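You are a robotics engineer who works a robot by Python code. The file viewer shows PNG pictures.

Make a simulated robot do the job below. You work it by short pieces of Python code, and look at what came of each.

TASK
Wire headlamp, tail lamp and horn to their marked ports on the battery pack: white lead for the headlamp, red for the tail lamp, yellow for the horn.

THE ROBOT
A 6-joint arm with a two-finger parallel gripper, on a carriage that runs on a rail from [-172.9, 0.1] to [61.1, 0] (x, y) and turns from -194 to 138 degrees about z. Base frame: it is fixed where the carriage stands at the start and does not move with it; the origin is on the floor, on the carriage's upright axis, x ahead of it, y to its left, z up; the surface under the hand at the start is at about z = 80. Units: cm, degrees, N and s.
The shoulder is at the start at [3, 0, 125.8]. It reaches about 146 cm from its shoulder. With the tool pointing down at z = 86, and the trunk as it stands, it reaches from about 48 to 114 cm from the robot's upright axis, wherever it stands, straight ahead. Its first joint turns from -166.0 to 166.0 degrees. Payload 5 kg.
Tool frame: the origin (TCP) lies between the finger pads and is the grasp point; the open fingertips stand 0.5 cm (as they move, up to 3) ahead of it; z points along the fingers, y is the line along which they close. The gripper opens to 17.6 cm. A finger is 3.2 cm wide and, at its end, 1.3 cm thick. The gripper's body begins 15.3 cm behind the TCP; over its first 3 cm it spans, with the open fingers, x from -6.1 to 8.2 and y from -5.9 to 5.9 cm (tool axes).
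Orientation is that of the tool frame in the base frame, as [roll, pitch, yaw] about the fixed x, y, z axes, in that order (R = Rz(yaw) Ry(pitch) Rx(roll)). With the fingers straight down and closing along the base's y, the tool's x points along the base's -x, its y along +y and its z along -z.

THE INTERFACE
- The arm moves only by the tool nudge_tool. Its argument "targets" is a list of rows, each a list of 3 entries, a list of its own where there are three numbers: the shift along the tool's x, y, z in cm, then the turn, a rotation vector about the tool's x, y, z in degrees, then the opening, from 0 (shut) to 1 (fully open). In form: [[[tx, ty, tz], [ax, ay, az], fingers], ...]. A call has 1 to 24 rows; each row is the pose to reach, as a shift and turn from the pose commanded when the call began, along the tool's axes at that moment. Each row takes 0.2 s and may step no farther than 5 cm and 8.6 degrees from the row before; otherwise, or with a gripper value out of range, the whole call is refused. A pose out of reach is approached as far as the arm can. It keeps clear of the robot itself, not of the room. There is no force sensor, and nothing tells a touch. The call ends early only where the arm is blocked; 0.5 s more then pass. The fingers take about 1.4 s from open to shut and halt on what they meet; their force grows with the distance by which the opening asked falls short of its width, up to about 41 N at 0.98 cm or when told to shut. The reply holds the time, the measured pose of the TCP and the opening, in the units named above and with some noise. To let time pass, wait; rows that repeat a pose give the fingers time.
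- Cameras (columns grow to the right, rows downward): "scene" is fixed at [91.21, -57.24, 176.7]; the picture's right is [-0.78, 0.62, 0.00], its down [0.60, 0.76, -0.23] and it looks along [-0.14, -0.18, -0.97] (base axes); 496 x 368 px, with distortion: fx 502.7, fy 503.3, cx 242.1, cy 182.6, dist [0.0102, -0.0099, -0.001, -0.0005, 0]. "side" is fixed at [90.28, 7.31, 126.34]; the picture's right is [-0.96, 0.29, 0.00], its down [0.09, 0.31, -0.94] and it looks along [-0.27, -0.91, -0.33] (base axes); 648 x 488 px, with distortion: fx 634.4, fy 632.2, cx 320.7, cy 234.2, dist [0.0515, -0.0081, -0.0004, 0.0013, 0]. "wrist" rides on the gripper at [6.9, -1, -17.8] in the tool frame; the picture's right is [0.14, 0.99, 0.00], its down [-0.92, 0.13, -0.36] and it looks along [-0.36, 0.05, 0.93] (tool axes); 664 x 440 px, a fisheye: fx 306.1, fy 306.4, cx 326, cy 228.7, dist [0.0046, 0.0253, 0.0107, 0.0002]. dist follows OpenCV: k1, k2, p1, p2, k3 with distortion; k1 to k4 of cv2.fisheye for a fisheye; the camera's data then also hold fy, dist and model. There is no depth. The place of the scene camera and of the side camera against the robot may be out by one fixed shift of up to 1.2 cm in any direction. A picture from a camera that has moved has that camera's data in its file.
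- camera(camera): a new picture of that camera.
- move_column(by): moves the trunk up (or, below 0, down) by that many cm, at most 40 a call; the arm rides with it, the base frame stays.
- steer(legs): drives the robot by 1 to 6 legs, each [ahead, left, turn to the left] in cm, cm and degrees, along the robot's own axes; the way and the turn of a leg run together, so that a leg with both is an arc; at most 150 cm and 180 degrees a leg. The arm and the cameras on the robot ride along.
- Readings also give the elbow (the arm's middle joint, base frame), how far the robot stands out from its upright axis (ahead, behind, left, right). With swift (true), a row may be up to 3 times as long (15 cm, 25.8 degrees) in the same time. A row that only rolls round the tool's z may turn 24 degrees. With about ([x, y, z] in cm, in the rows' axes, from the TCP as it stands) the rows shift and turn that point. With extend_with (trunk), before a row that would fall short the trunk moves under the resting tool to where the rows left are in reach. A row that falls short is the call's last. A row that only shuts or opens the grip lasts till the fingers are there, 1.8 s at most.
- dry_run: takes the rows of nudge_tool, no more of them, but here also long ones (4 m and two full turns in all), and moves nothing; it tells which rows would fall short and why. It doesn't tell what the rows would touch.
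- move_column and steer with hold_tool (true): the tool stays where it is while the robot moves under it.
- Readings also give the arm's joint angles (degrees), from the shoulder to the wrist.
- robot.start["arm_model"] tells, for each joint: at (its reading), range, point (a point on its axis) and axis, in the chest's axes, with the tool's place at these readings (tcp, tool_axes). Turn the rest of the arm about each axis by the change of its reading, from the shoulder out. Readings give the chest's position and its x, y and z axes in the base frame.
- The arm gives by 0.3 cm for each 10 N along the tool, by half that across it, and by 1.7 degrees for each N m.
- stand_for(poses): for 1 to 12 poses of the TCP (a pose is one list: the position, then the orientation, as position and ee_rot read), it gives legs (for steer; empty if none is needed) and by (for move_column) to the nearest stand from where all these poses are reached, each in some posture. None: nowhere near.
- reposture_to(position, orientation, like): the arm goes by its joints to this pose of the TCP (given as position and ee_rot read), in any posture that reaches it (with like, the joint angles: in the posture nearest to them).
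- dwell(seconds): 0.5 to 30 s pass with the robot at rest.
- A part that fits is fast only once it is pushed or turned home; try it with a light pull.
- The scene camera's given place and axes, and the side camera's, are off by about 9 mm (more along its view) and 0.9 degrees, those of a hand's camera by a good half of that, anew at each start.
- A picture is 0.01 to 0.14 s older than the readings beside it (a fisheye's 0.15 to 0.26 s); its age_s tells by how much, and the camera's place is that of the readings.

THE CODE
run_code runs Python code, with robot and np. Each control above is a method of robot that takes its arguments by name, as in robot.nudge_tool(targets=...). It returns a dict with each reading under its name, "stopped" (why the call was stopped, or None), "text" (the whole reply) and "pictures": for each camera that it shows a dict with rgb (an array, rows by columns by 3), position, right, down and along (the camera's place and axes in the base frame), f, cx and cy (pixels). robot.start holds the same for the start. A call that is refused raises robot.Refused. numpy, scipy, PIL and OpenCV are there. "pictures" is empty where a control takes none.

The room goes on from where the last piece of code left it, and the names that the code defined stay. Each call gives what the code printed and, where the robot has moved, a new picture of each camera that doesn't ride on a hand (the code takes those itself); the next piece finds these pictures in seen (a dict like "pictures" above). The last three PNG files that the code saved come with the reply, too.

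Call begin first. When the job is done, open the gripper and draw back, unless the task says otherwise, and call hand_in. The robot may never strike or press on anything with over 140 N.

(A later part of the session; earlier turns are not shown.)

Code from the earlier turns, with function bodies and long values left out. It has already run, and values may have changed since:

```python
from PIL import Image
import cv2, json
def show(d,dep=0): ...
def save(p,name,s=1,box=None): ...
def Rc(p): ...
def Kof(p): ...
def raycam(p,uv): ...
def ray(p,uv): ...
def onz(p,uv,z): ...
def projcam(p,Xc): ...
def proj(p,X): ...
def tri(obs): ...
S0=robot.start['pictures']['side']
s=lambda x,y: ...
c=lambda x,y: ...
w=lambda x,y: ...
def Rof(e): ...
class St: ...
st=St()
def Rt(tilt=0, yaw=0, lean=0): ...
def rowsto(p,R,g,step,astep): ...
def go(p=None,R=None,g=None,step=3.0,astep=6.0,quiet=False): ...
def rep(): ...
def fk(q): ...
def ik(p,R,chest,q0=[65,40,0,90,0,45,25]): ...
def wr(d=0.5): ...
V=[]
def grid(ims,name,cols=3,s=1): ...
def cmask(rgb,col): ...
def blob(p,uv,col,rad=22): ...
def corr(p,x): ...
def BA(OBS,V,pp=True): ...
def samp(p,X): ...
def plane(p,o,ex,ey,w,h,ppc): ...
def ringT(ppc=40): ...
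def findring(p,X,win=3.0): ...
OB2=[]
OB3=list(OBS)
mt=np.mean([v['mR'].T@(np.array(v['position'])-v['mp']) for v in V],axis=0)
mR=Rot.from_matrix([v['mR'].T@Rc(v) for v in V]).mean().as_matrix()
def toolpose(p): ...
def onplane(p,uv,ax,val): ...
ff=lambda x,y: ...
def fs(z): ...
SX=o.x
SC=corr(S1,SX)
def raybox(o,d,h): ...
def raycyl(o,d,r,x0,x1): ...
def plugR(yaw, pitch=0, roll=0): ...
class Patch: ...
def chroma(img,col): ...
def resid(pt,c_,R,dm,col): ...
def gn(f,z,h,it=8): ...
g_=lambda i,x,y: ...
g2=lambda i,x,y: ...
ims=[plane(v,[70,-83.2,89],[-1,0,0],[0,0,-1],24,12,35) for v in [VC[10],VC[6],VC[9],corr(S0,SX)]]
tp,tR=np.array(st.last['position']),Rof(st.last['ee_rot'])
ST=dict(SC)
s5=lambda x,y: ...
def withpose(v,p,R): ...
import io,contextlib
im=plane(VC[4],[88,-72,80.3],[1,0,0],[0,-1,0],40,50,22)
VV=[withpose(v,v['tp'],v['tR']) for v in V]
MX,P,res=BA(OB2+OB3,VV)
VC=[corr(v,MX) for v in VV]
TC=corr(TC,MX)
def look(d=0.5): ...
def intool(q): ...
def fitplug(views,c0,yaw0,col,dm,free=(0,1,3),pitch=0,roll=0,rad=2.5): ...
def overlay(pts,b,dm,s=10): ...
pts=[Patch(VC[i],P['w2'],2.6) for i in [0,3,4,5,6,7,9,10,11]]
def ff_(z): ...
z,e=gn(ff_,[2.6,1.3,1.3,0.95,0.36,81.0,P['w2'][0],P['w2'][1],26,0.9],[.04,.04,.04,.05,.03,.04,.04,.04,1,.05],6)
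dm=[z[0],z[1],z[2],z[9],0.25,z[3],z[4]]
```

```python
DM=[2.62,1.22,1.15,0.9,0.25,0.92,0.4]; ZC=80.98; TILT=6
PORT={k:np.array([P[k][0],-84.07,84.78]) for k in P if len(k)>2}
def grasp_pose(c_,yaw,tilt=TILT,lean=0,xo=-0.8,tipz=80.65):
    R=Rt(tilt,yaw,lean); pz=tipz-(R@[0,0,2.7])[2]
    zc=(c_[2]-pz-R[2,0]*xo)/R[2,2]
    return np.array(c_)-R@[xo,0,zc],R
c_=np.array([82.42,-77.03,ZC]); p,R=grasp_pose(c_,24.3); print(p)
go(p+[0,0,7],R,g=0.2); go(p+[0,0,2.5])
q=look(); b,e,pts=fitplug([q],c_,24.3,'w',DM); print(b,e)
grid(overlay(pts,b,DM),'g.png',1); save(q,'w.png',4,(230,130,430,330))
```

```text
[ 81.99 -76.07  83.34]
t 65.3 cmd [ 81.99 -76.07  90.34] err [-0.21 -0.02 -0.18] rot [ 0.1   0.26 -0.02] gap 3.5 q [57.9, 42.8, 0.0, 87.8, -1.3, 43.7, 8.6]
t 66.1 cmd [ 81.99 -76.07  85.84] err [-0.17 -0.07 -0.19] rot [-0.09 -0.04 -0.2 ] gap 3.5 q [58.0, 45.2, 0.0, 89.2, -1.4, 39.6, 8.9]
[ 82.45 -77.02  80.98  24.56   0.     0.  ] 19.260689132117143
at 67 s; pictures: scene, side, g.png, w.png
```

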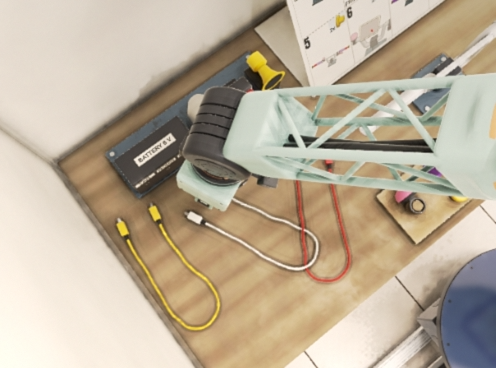

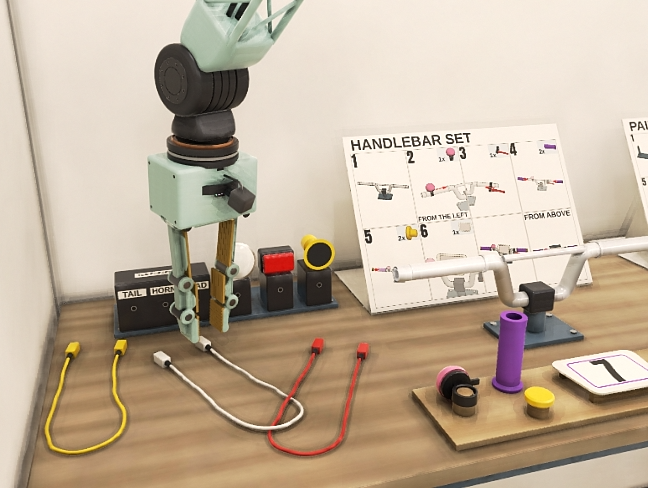

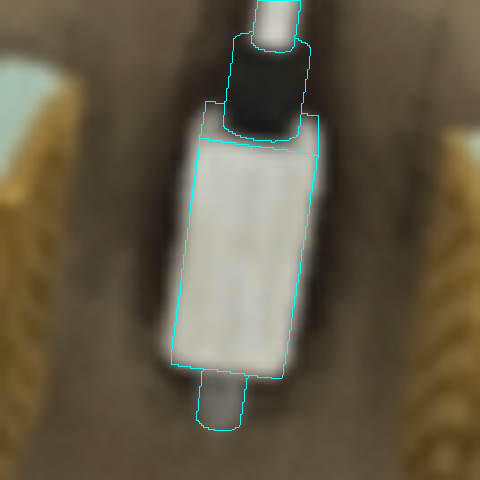

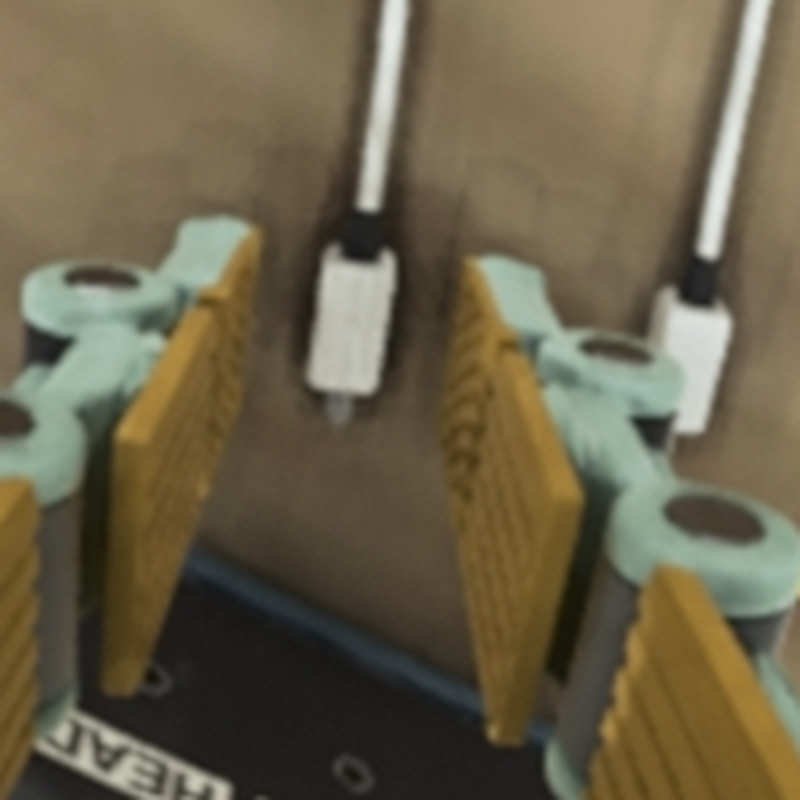

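```python
p,R=grasp_pose(b[:3],b[3]); go(p+[0,0,0.8],R,g=0.15,step=1); go(p,R,step=0.4)
q1=look(); b1,e,pts=fitplug([q1],b[:3],b[3],'w',DM,rad=2.2); print(b1,e)
go(g=0.1); go(g=0.0); q2=look(); rep()
grid([q1['rgb'][170:300,270:390],q2['rgb'][170:300,270:390]],'g.png',2,6)
save(robot.camera(camera='side')['pictures']['side'],'s.png',8,(160,290,260,380))
```

```text
t 67.4 cmd [ 82.02 -76.07  84.14] err [-0.2   0.03 -0.22] rot [-0.04  0.09  0.03] gap 2.6 q [57.9, 46.2, 0.0, 89.6, -1.4, 38.3, 8.5]
t 68.1 cmd [ 82.02 -76.07  83.34] err [-0.12 -0.   -0.15] rot [-0.04  0.09  0.03] gap 2.6 q [57.9, 46.6, 0.0, 89.7, -1.4, 37.7, 8.5]
[ 82.42 -77.12  80.98  22.78   0.     0.  ] 24.049764187085277
t 69.1 cmd [ 82.02 -76.07  83.34] err [-0.13  0.01 -0.12] rot [ 0.   -0.    0.04] gap 1.81 q [57.9, 46.6, 0.0, 89.8, -1.4, 37.7, 8.5]
t 69.9 cmd [ 82.02 -76.07  83.34] err [-0.13  0.01 -0.12] rot [ 0.   -0.    0.04] gap 1.25 q [57.9, 46.6, 0.0, 89.8, -1.4, 37.7, 8.5]
t 70.4 cmd [ 82.02 -76.07  83.34] err [-0.13  0.02 -0.12] rot [ 0.   -0.    0.04] gap 1.25 q [57.9, 46.6, 0.0, 89.8, -1.4, 37.7, 8.5]
at 70 s; pictures: scene, side, g.png, s.png
```

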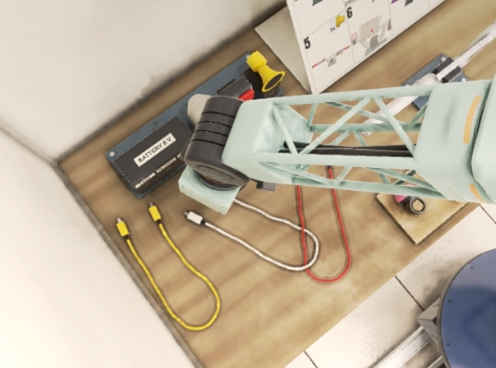

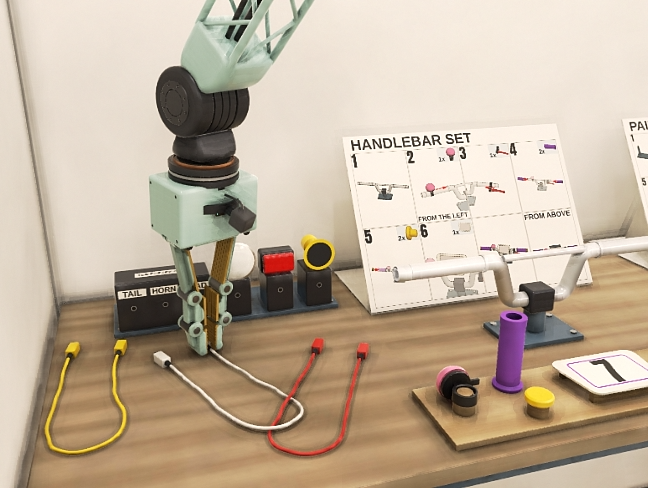

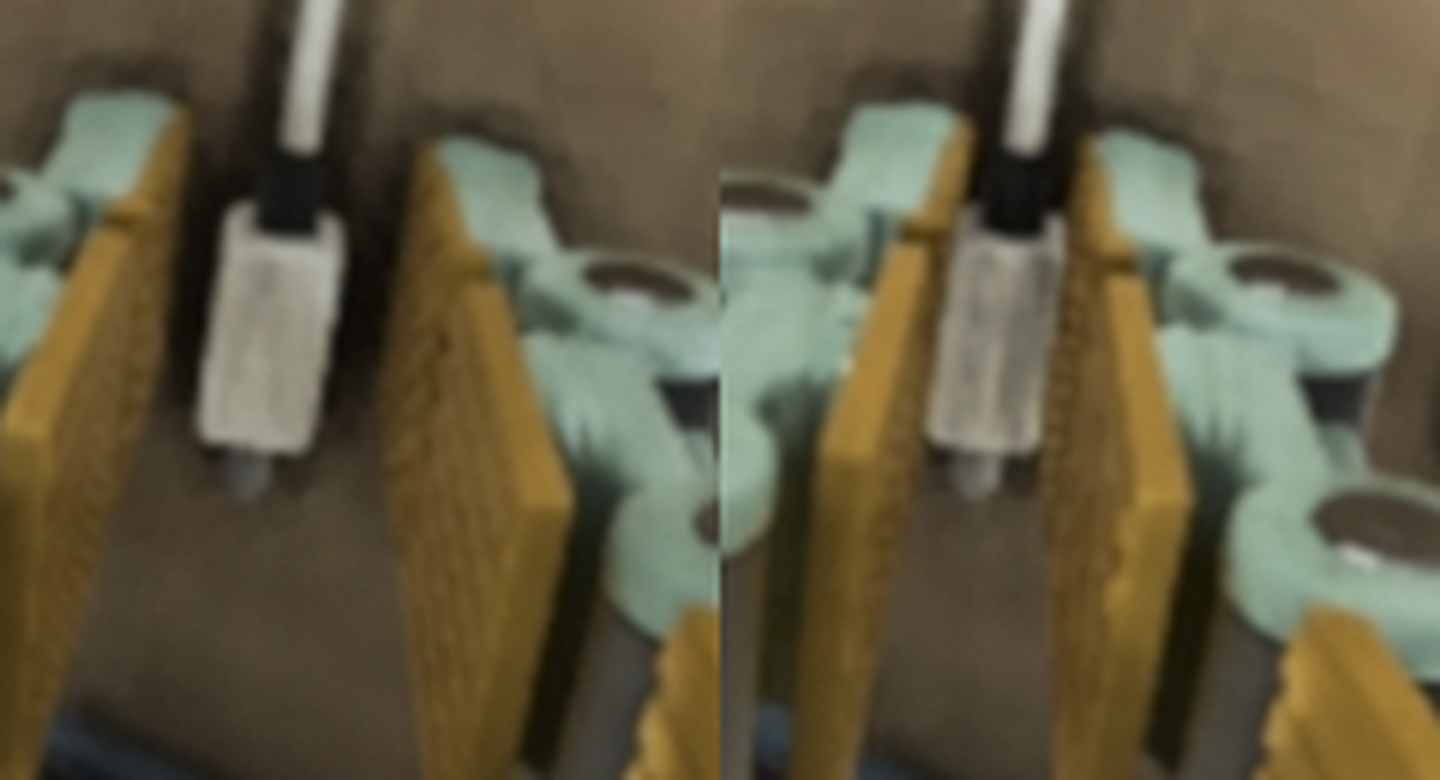

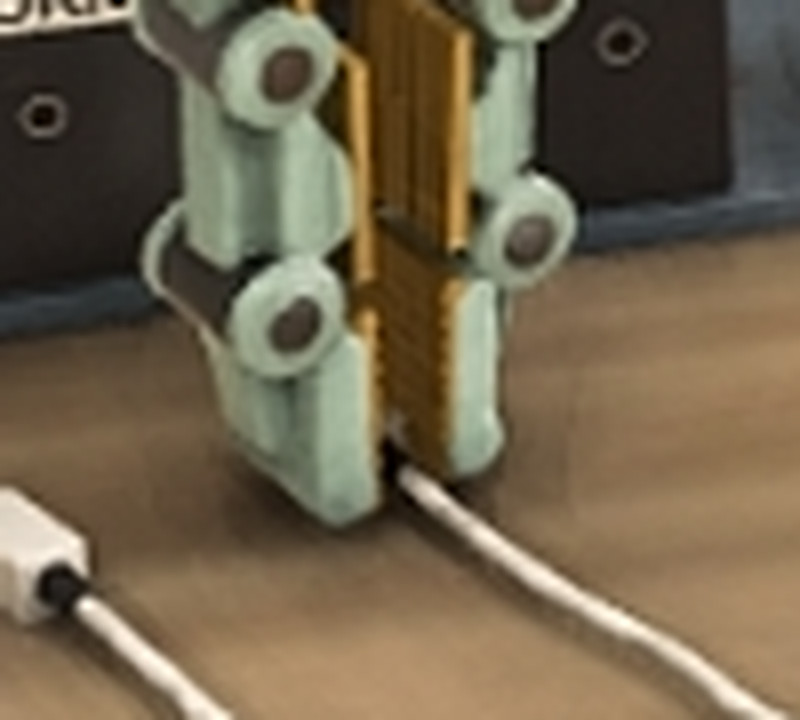

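```python
H=St(); H.c=st.R.T@(np.array([82.44,-77.05,ZC])-st.p); H.c[1]=0; H.R=Rt(TILT).T@plugR(0); H.ref=q2; print(H.c)
def port_pose(name,stand,dx=0,dz=0,R=None):
    # stand: distance of the pin's tip before the face (negative: inserted)
    R=Rt(TILT) if R is None else R
    c_=PORT[name]+[dx,stand+DM[0]/2+DM[3],dz]; return c_-R@H.c,R
def crop(q,s=6,box=(270,170,390,300)): return cv2.resize(q['rgb'][box[1]:box[3],box[0]:box[2]],None,fx=s,fy=s,interpolation=cv2.INTER_CUBIC)
def mark(im,uvs,col,s=6,box=(270,170)):
    for uv in uvs:
        u=(np.array(uv)-box[:2]+.5)*s; cv2.drawMarker(im,(int(u[0]),int(u[1])),col,cv2.MARKER_CROSS,9,1)
def inhand(q,name=None):
    im=crop(q); L,Wd,Hh=DM[:3]
    pts=[[L/2,Wd/2,Hh/2],[L/2,-Wd/2,Hh/2],[-L/2,Wd/2,Hh/2],[-L/2,-Wd/2,Hh/2],[L/2+DM[3],0,0]]
    mark(im,proj(TC,np.array(pts)@H.R.T+H.c),(0,255,255))
    if name: mark(im,proj(q,PORT[name]),(255,0,255))
    return im
go(st.p+[0,0,4.5],step=1.5)
p,R=port_pose('Dhead',3); go(p,R,step=1.5,astep=4); qa=look()
p,R=port_pose('Dhead',0.6); go(p,R,step=0.8); qb=look()
grid([inhand(q2),inhand(qa,'Dhead'),inhand(qb,'Dhead')],'g.png',3)
save(robot.camera(camera='side')['pictures']['side'],'s.png',8,(180,250,280,340))
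for q in (qa,qb): print(findring(q,PORT['Dhead'],2.2)[1:3])
```

```text
[-0.82  0.    2.45]
t 71.5 cmd [ 82.02 -76.07  87.84] err [-0.12  0.04 -0.03] rot [-0.09 -0.04  0.04] gap 0.01 q [57.9, 44.0, 0.0, 88.8, -1.2, 41.2, 8.3]
t 73.3 cmd [ 75.95 -77.79  87.14] err [-0.32  0.1  -0.24] rot [-0.   -0.3  -0.17] gap 0.01 q [61.2, 43.6, 0.0, 90.9, -4.1, 40.2, 32.0]
t 74.7 cmd [ 75.95 -80.19  87.14] err [-0.24  0.03 -0.15] rot [-0.   -0.1  -0.09] gap 0.01 q [61.9, 45.1, 0.0, 87.2, -4.0, 42.5, 30.9]
(0.24919511377811432, array([ 75.98, -84.07,  84.88]))
(0.26645427942276, array([ 75.75, -84.07,  84.7 ]))
at 75 s; pictures: scene, side, s.png
```

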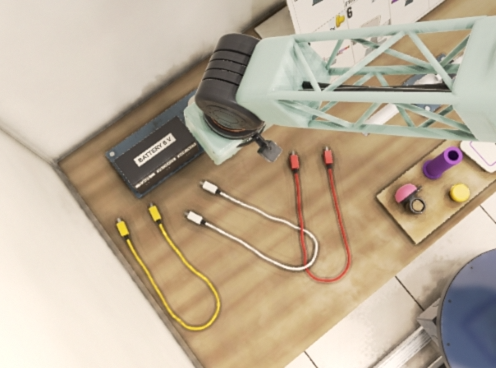

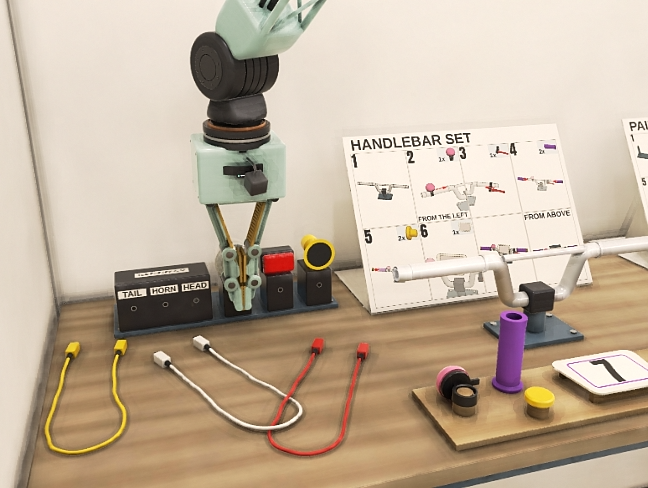

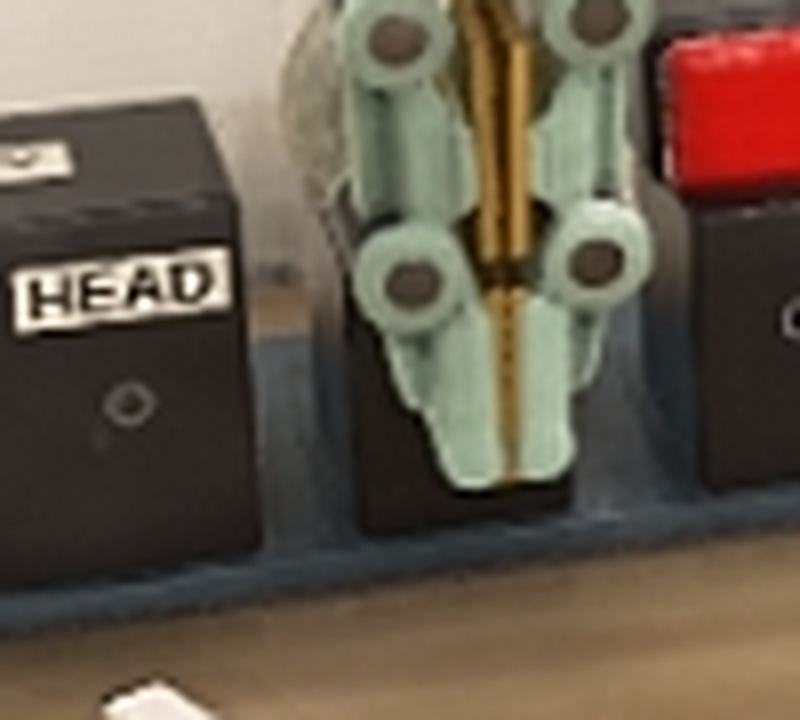

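```python
go([74.5,-76,87],Rt(TILT),g=0.075)
go([74.5,-76,83.8],step=1)
for z in np.arange(83.6,82.1,-0.2):
    r=go([74.5,-76,z],quiet=True); q=wr(0.5); print(round(z,2),round(r['position'][2]-z,2),round(toolpose(q)[0][2]-z,2),r['ee_rot'],r['finger_gap'])
    if r['position'][2]-z>0.15: break
save(robot.camera(camera='side')['pictures']['side'],'s.png',8,(190,290,290,380))
go([74.5,-76,87])
```

```text
t 76.2 cmd [ 74.5 -76.   87. ] err [-0.33  0.04 -0.18] rot [-0.4  -0.2   0.02] gap 1.29 q [61.4, 42.0, 0.0, 94.7, -4.6, 37.8, 32.1]
t 77.5 cmd [ 74.5 -76.   83.8] err [-0.25 -0.06 -0.06] rot [-0.   -0.1  -0.09] gap 1.29 q [61.4, 44.1, 0.0, 95.1, -4.8, 35.5, 32.5]
83.6 -0.2 -0.2 [179.9, 5.9, 89.9] 1.29
83.4 -0.21 -0.18 [179.9, 5.9, 89.9] 1.29
83.2 -0.27 -0.11 [179.9, 5.9, 89.9] 1.29
83.0 -0.12 -0.07 [179.9, 6.0, 89.9] 1.29
82.8 0.08 0.12 [179.9, 5.9, 89.9] 1.29
82.6 0.28 0.24 [179.9, 5.9, 89.9] 1.29
t 84.0 cmd [ 74.5 -76.   87. ] err [-0.28  0.03 -0.38] rot [-0.1  -0.3   0.13] gap 1.29 q [61.4, 42.1, 0.0, 94.5, -4.5, 38.0, 32.0]
at 84 s; pictures: scene, side, s.png
```

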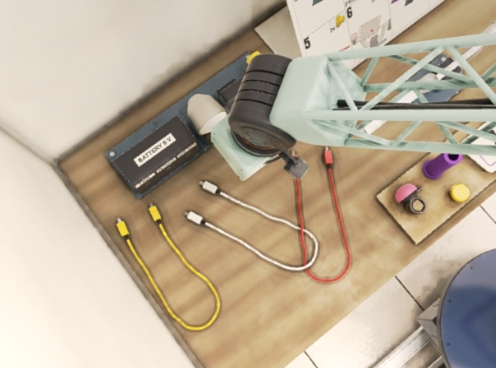

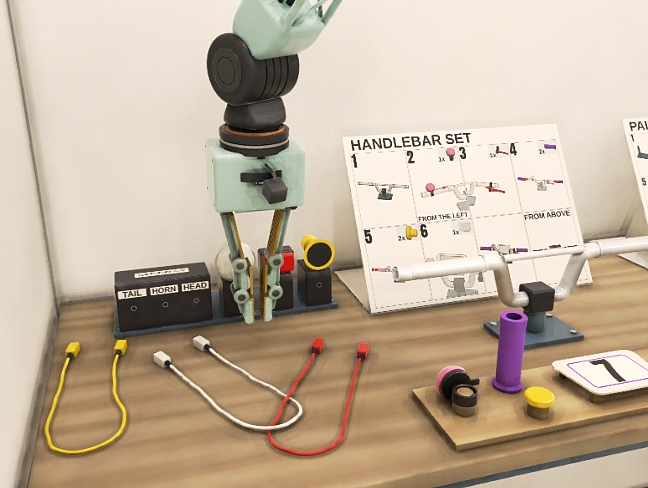

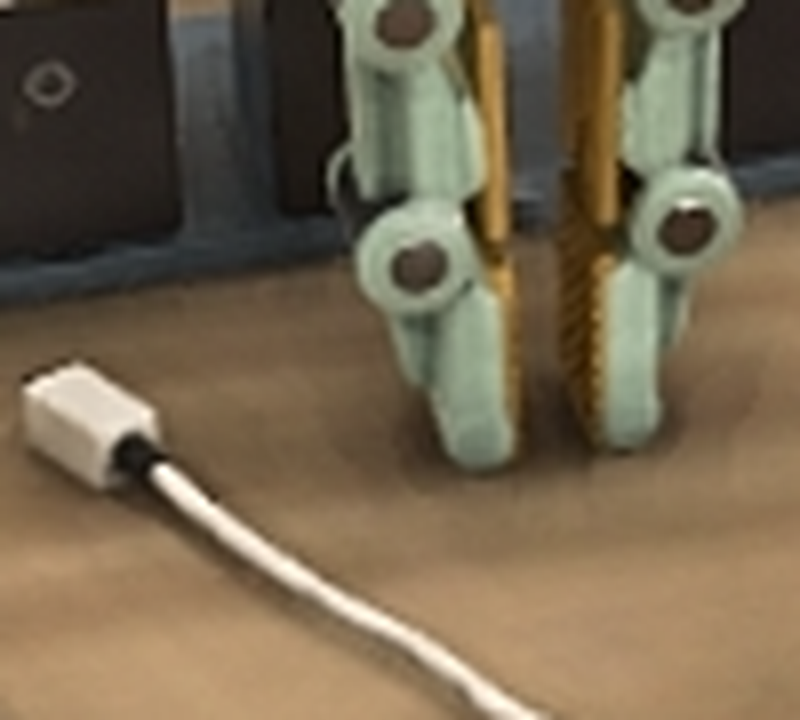

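```python
TILT=0; ZG=82.93
def grasp_pose(c_,yaw,xo=-0.75,zg=None):
    R=Rt(0,yaw); p=np.array(c_)-R@[xo,0,0]; p[2]=ZG if zg is None else zg; return p,R
def hover(c_,yaw,col,g=0.2):
    p,R=grasp_pose(c_,yaw); go(p+[0,0,6],R,g=g,quiet=True); go(p+[0,0,2.5],quiet=True)
    q=look(); b,e,pts=fitplug([q],c_,yaw,col,DM); print('fit',b,e)
    return q,b,pts
q,b,pts=hover(np.array([82.42,-77.03,ZC]),24.3,'w')
ov=overlay(pts,b,DM)[0]
assert np.linalg.norm(b[:2]-[82.42,-77.03])<0.6
def grab(b,g0=0.15):
    p,R=grasp_pose(b[:3],b[3]); go(p+[0,0,0.8],R,g=g0,step=1,quiet=True); go(p,R,step=0.4)
    q1=look(); go(g=0.09,quiet=True); go(g=0.06,quiet=True); go(g=0.0,quiet=True); q2=look(); rep()
    H.c=st.R.T@(b[:3]-st.p); H.c[1]=0; H.R=Rt(TILT).T@plugR(0); H.ref=q2; print(H.c)
    go(st.p+[0,0,0.6],step=0.2); q3=look(); rep()
    return q1,q2,q3
qs=grab(b)
grid([inhand(q) for q in qs],'g.png',3,0.9); Image.fromarray(ov).save('o.png')
save(robot.camera(camera='side')['pictures']['side'],'s.png',8,(160,290,260,380))
```

```text
fit [ 82.58 -77.2   80.98  25.16   0.     0.  ] 22.03116560732459
t 88.5 cmd [ 82.26 -76.52  82.93] err [-0.25  0.05  0.06] rot [ 0.13 -0.27 -0.26] gap 2.58 q [58.3, 49.4, 0.0, 83.1, 0.2, 47.4, 6.7]
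t 91.2 cmd [ 82.26 -76.52  82.93] err [-0.2   0.06 -0.06] rot [-0.05 -0.13 -0.26] gap 1.25 q [58.3, 49.5, 0.0, 83.1, 0.1, 47.3, 6.7]
[-0.75  0.    1.95]
t 92.2 cmd [ 82.26 -76.52  83.53] err [-0.17 -0.01 -0.17] rot [ 0.08 -0.18 -0.26] gap 1.25 q [58.3, 49.2, 0.0, 83.0, 0.1, 47.7, 6.7]
t 92.7 cmd [ 82.26 -76.52  83.53] err [-0.16 -0.01 -0.19] rot [ 0.08 -0.18 -0.26] gap 1.25 q [58.3, 49.2, 0.0, 83.0, 0.1, 47.8, 6.7]
at 93 s; pictures: scene, side, g.png, o.png, s.png
```

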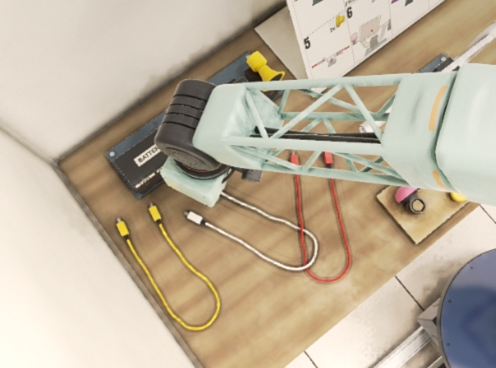

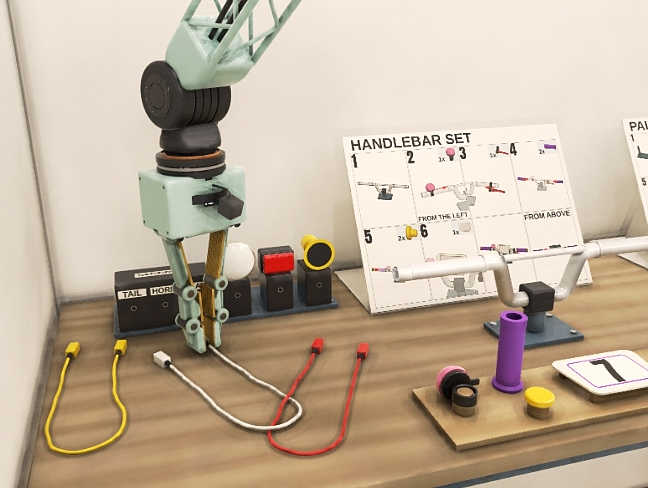

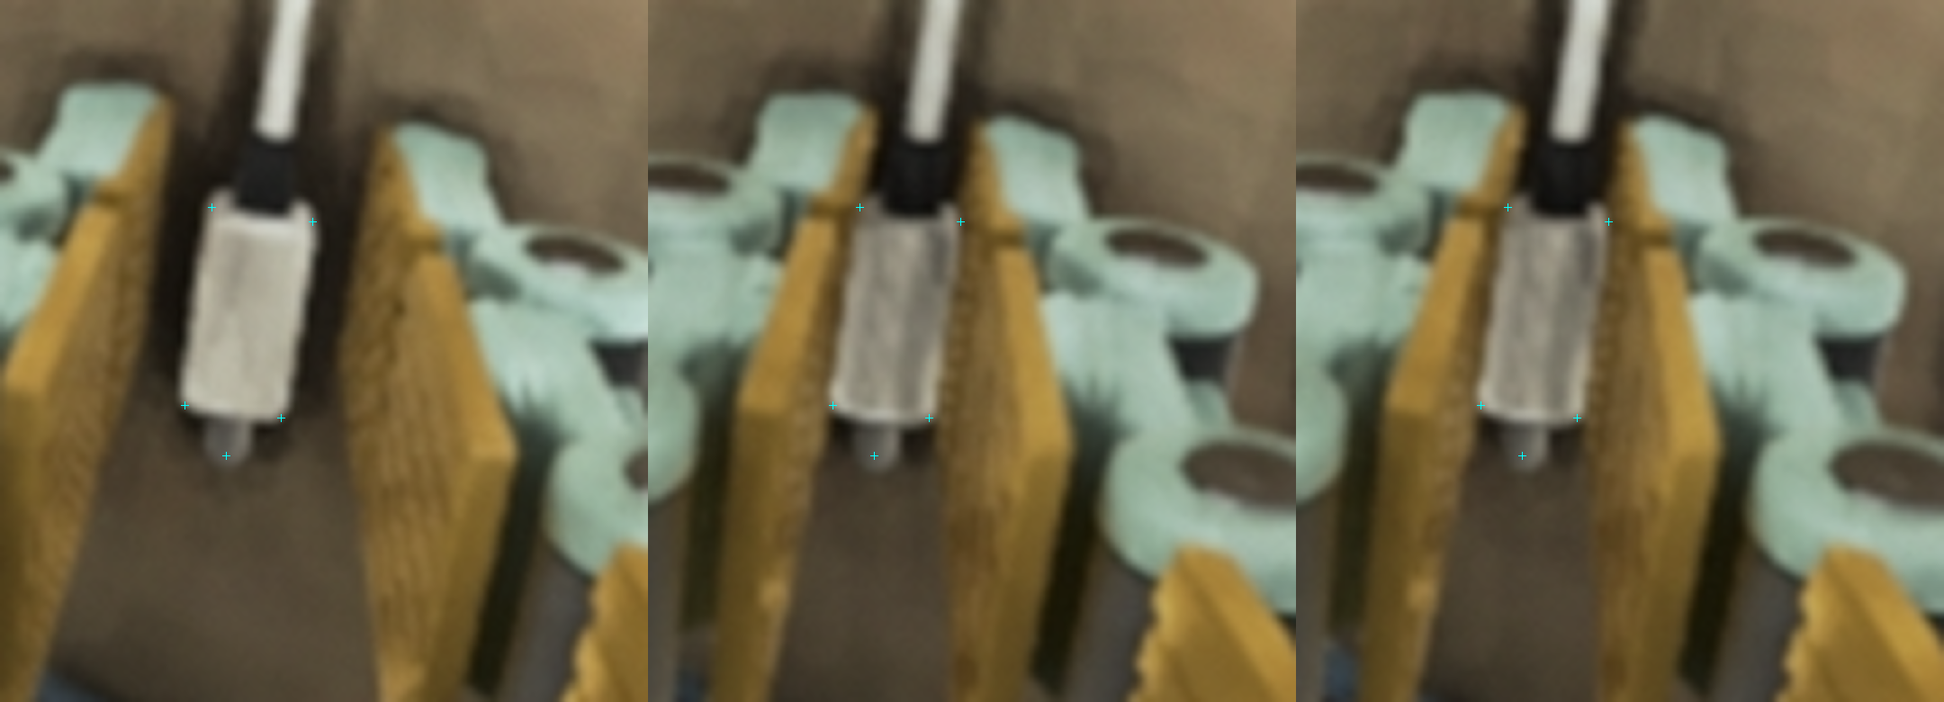

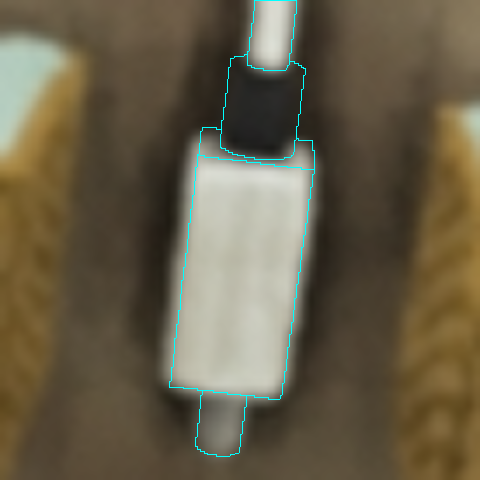

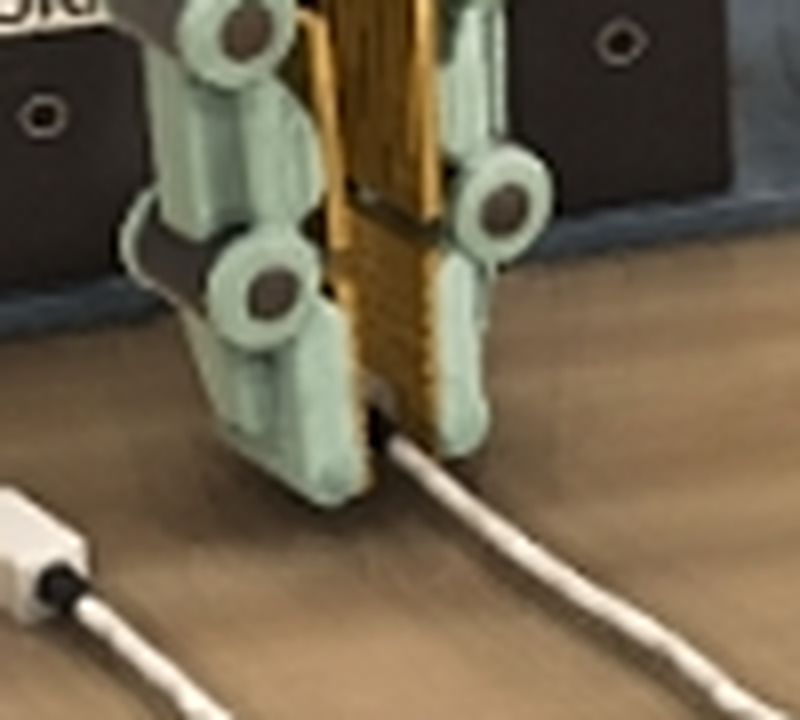

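```python
H.c=np.array([-0.86,0,2.05])
def held():
    gp=st.last['finger_gap']
    if not 1.05<gp<1.45: raise RuntimeError('gap %s'%gp)
go(st.p+[0,0,4],step=0.7); held()
p,R=port_pose('Dhead',2.5); go(p,R,step=1.2,astep=4); held(); qa=look()
p,R=port_pose('Dhead',0.6); go(p,R,step=0.6); held(); qb=look()
save(robot.camera(camera='side')['pictures']['side'],'s.png',8,(180,250,280,340))
grid([inhand(qs[2]),inhand(qa,'Dhead'),inhand(qb,'Dhead')],'g.png',3,0.9)
for q in (qa,qb): print(findring(q,PORT['Dhead'],2.2)[1:3])
```

```text
t 94.4 cmd [ 82.26 -76.52  87.53] err [-0.18 -0.07 -0.25] rot [ 0.08 -0.18 -0.26] gap 1.25 q [58.3, 47.1, 0.0, 82.0, 0.1, 50.9, 6.8]
t 96.1 cmd [ 75.95 -78.5   86.83] err [-0.06  0.07 -0.04] rot [-0.2 -0.3 -0.2] gap 1.25 q [62.4, 46.2, 0.0, 84.8, 0.1, 48.6, 27.6]
t 97.8 cmd [ 75.95 -80.4   86.83] err [-0.19  0.04 -0.26] rot [ 0.   0.1 -0.1] gap 1.25 q [62.9, 47.6, 0.0, 81.8, -0.1, 50.5, 27.2]
(0.79358971118927, array([ 75.88, -84.07,  84.81]))
(0.7012419104576111, array([ 75.93, -84.07,  85.03]))
at 98 s; pictures: scene, side, s.png, g.png
```

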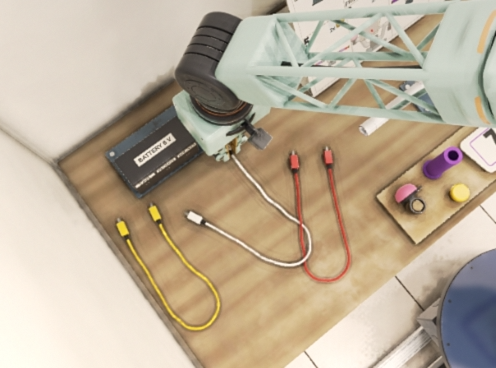

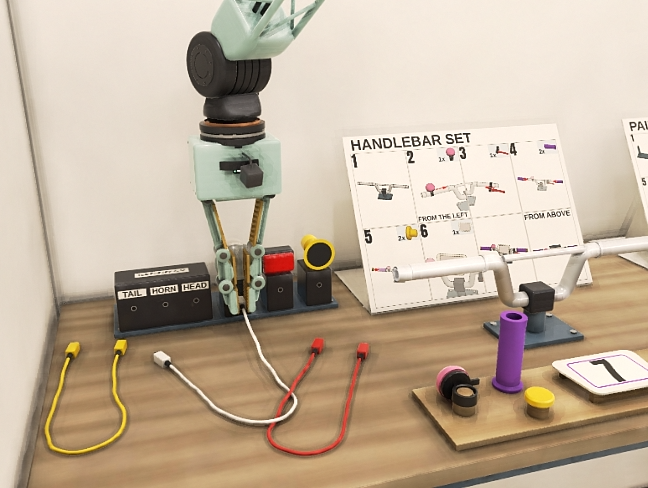

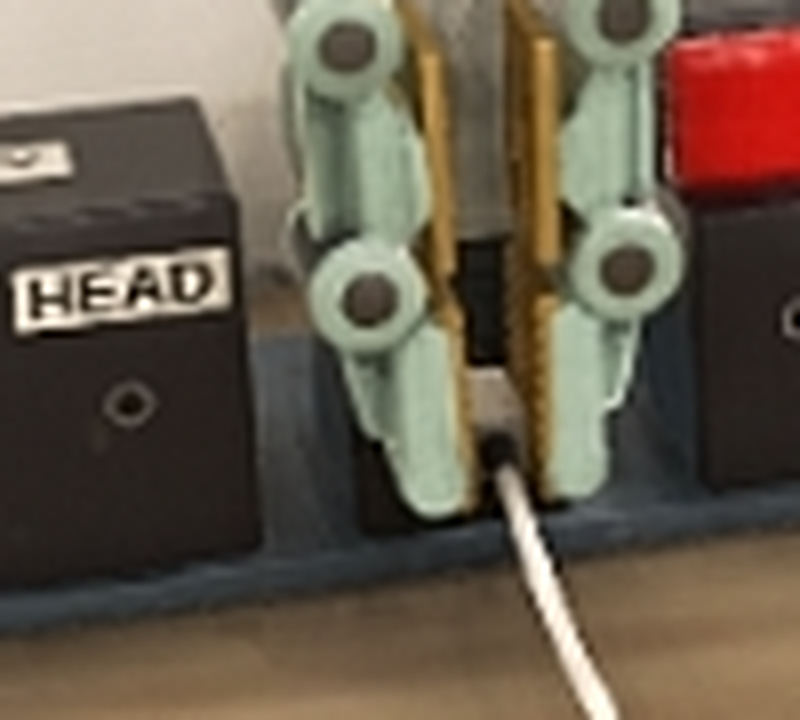

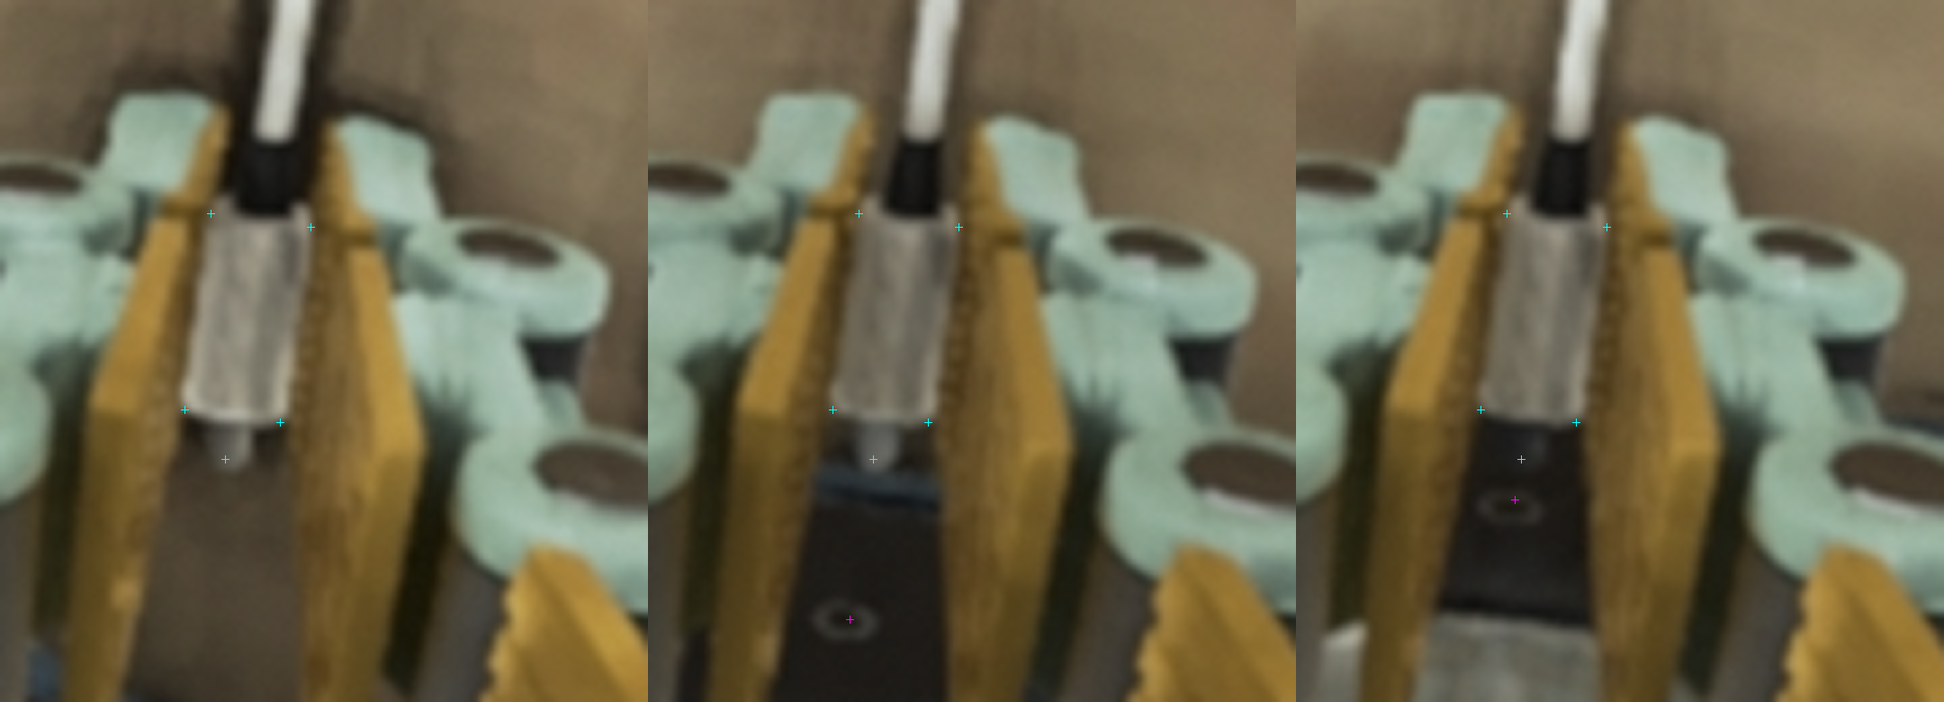

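```python
def bright(im,g=0.6): return (255*(im/255.)**g).astype(np.uint8)
def feed(name,stands,dx=0,dz=0):
    out=[]
    for s_ in stands:
        p,R=port_pose(name,s_,dx,dz); go(p,R,step=0.15,quiet=True); q=look(); 
        print(s_,'err',np.array(st.last['position'])-st.p,toolpose(q['raw'])[0]-st.p,st.last['ee_rot'],st.last['finger_gap']); out.append(q)
    return out
def strip(qs,name,fn='g.png'):
    grid([bright(inhand(q,name))[120:660,130:430] for q in qs],fn,min(6,len(qs)))
qs=feed('Dhead',[0.25,0,-0.25,-0.5],dx=-0.07,dz=0.03); strip(qs,'Dhead')
```

```text
0.25 err [-0.19  0.01 -0.29] [-0.18  0.06 -0.25] [-179.9, 0.1, 89.9] 1.25
0 err [-0.21  0.12 -0.14] [-0.15  0.15 -0.16] [-179.9, 0.1, 89.9] 1.25
-0.25 err [-0.24  0.05 -0.21] [-0.04  0.01 -0.26] [-179.9, 0.0, 90.0] 1.25
-0.5 err [-0.08  0.07 -0.16] [-0.13  0.19 -0.35] [-179.9, 0.0, 90.1] 1.25
at 104 s; pictures: scene, side, g.png
```

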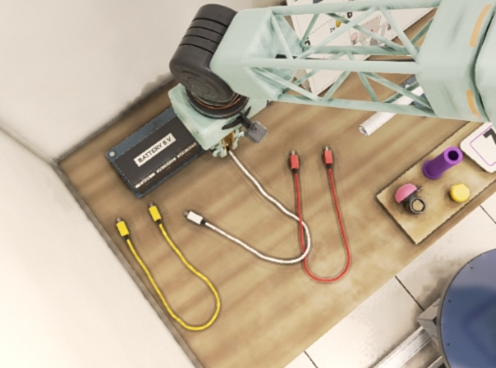

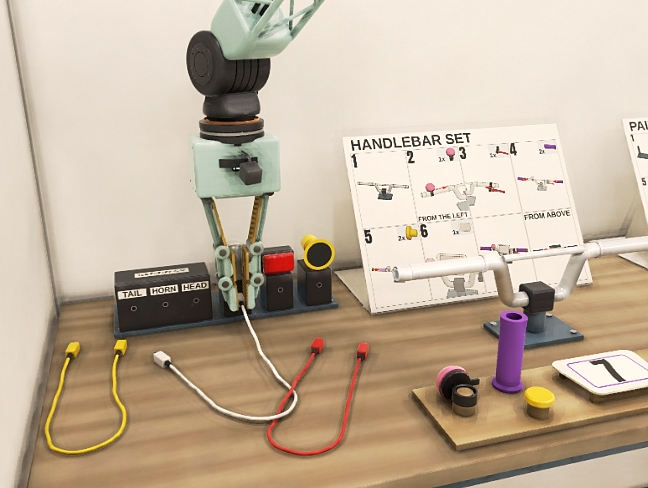

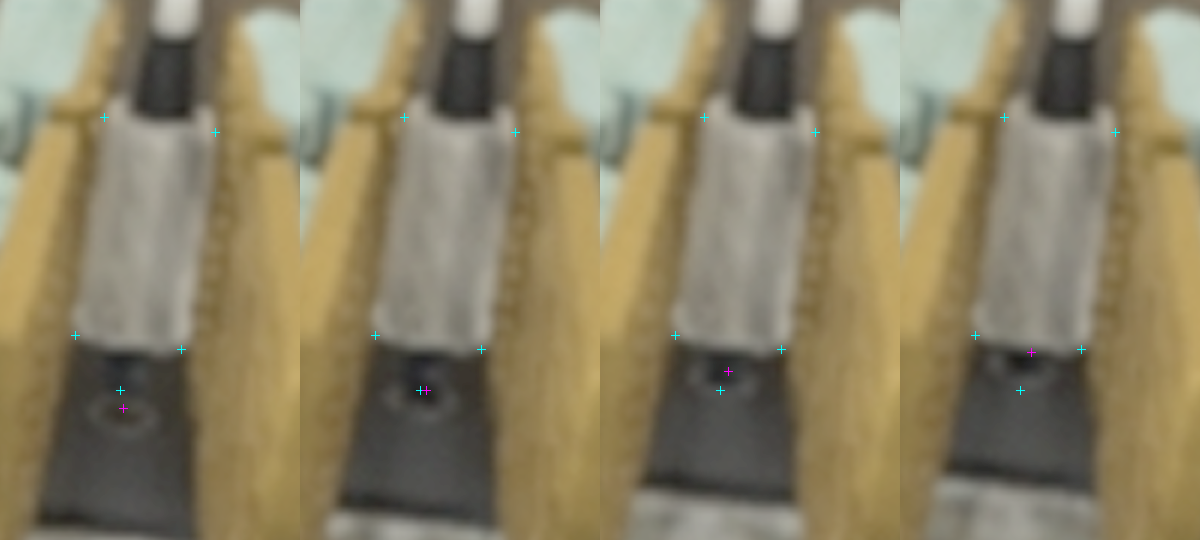

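```python
qs2=feed('Dhead',[-0.7,-0.9,-1.1,-1.25],dx=-0.07,dz=0.03); strip(qs[-2:]+qs2,'Dhead')
save(robot.camera(camera='side')['pictures']['side'],'s.png',8,(180,250,280,340))
```

```text
-0.7 err [-0.18  0.29 -0.07] [-0.1   0.25 -0.21] [-180.0, -0.2, 90.0] 1.25
-0.9 err [-0.15  0.34 -0.22] [-0.17  0.39 -0.17] [-180.0, -0.4, 90.0] 1.25
-1.1 err [-0.11  0.23 -0.16] [-0.07  0.14 -0.09] [-180.0, -0.3, 90.0] 1.25
-1.25 err [-0.2   0.38 -0.18] [-0.09  0.29 -0.23] [-180.0, -0.3, 90.0] 1.25
at 108 s; pictures: scene, side, g.png, s.png
```

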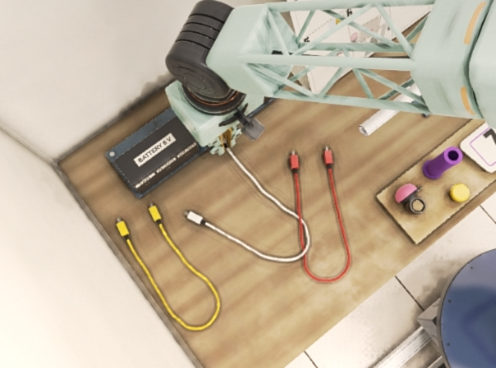

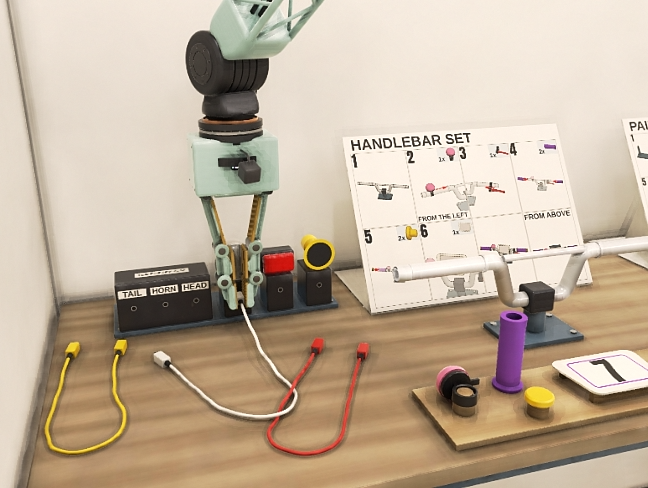

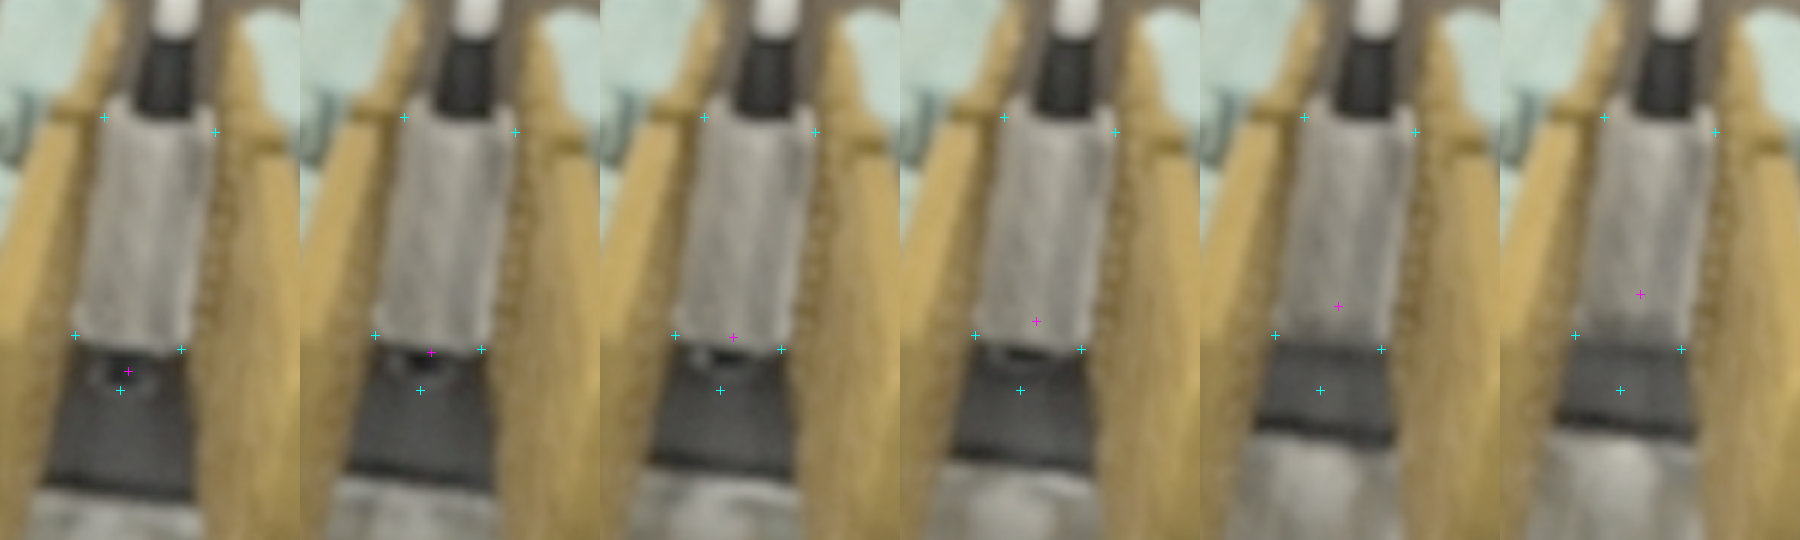

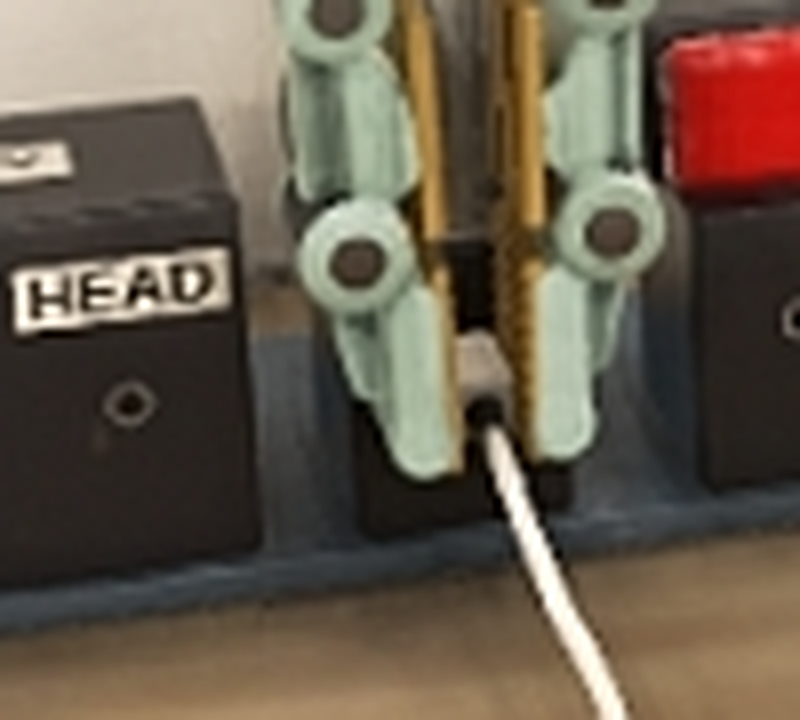

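```python
qs3=feed('Dhead',[-1.4,-0.95,-0.8,-1.3,-0.98],dx=-0.07,dz=0.03)
go(g=0.1,quiet=True); go(g=0.16,quiet=True); q=look(); rep()
strip(qs3+[q],'Dhead')
go(st.p+[0,0.5,4],step=1); q=look(); save(q,'w.png',4,(230,130,430,330))
save(robot.camera(camera='side')['pictures']['side'],'s.png',8,(180,250,280,340))
```

```text
-1.4 err [-0.19  0.52 -0.17] [-0.15  0.4  -0.21] [-180.0, -0.4, 90.0] 1.25
-0.95 err [-0.2   0.08 -0.19] [-0.1   0.18 -0.3 ] [-180.0, 0.1, 90.0] 1.25
-0.8 err [-0.2  -0.05 -0.2 ] [-0.17 -0.15 -0.18] [179.9, 0.4, 90.0] 1.25
-1.3 err [-0.2   0.42 -0.18] [-0.17  0.48 -0.16] [179.9, -0.3, 90.0] 1.25
-0.98 err [-0.2   0.11 -0.19] [-0.31  0.2  -0.33] [179.9, 0.0, 90.0] 1.25
t 115.7 cmd [ 75.88 -81.98  86.86] err [-0.2   0.11 -0.2 ] rot [-0.  -0.1 -0. ] gap 2.79 q [63.4, 48.6, 0.0, 79.4, 0.0, 51.9, 26.5]
t 117.2 cmd [ 75.88 -81.48  90.86] err [-0.17  0.04 -0.16] rot [-0.  -0.1 -0. ] gap 2.79 q [63.3, 46.3, 0.0, 78.9, 0.0, 54.6, 26.7]
at 118 s; pictures: scene, side, g.png, w.png, s.png
```

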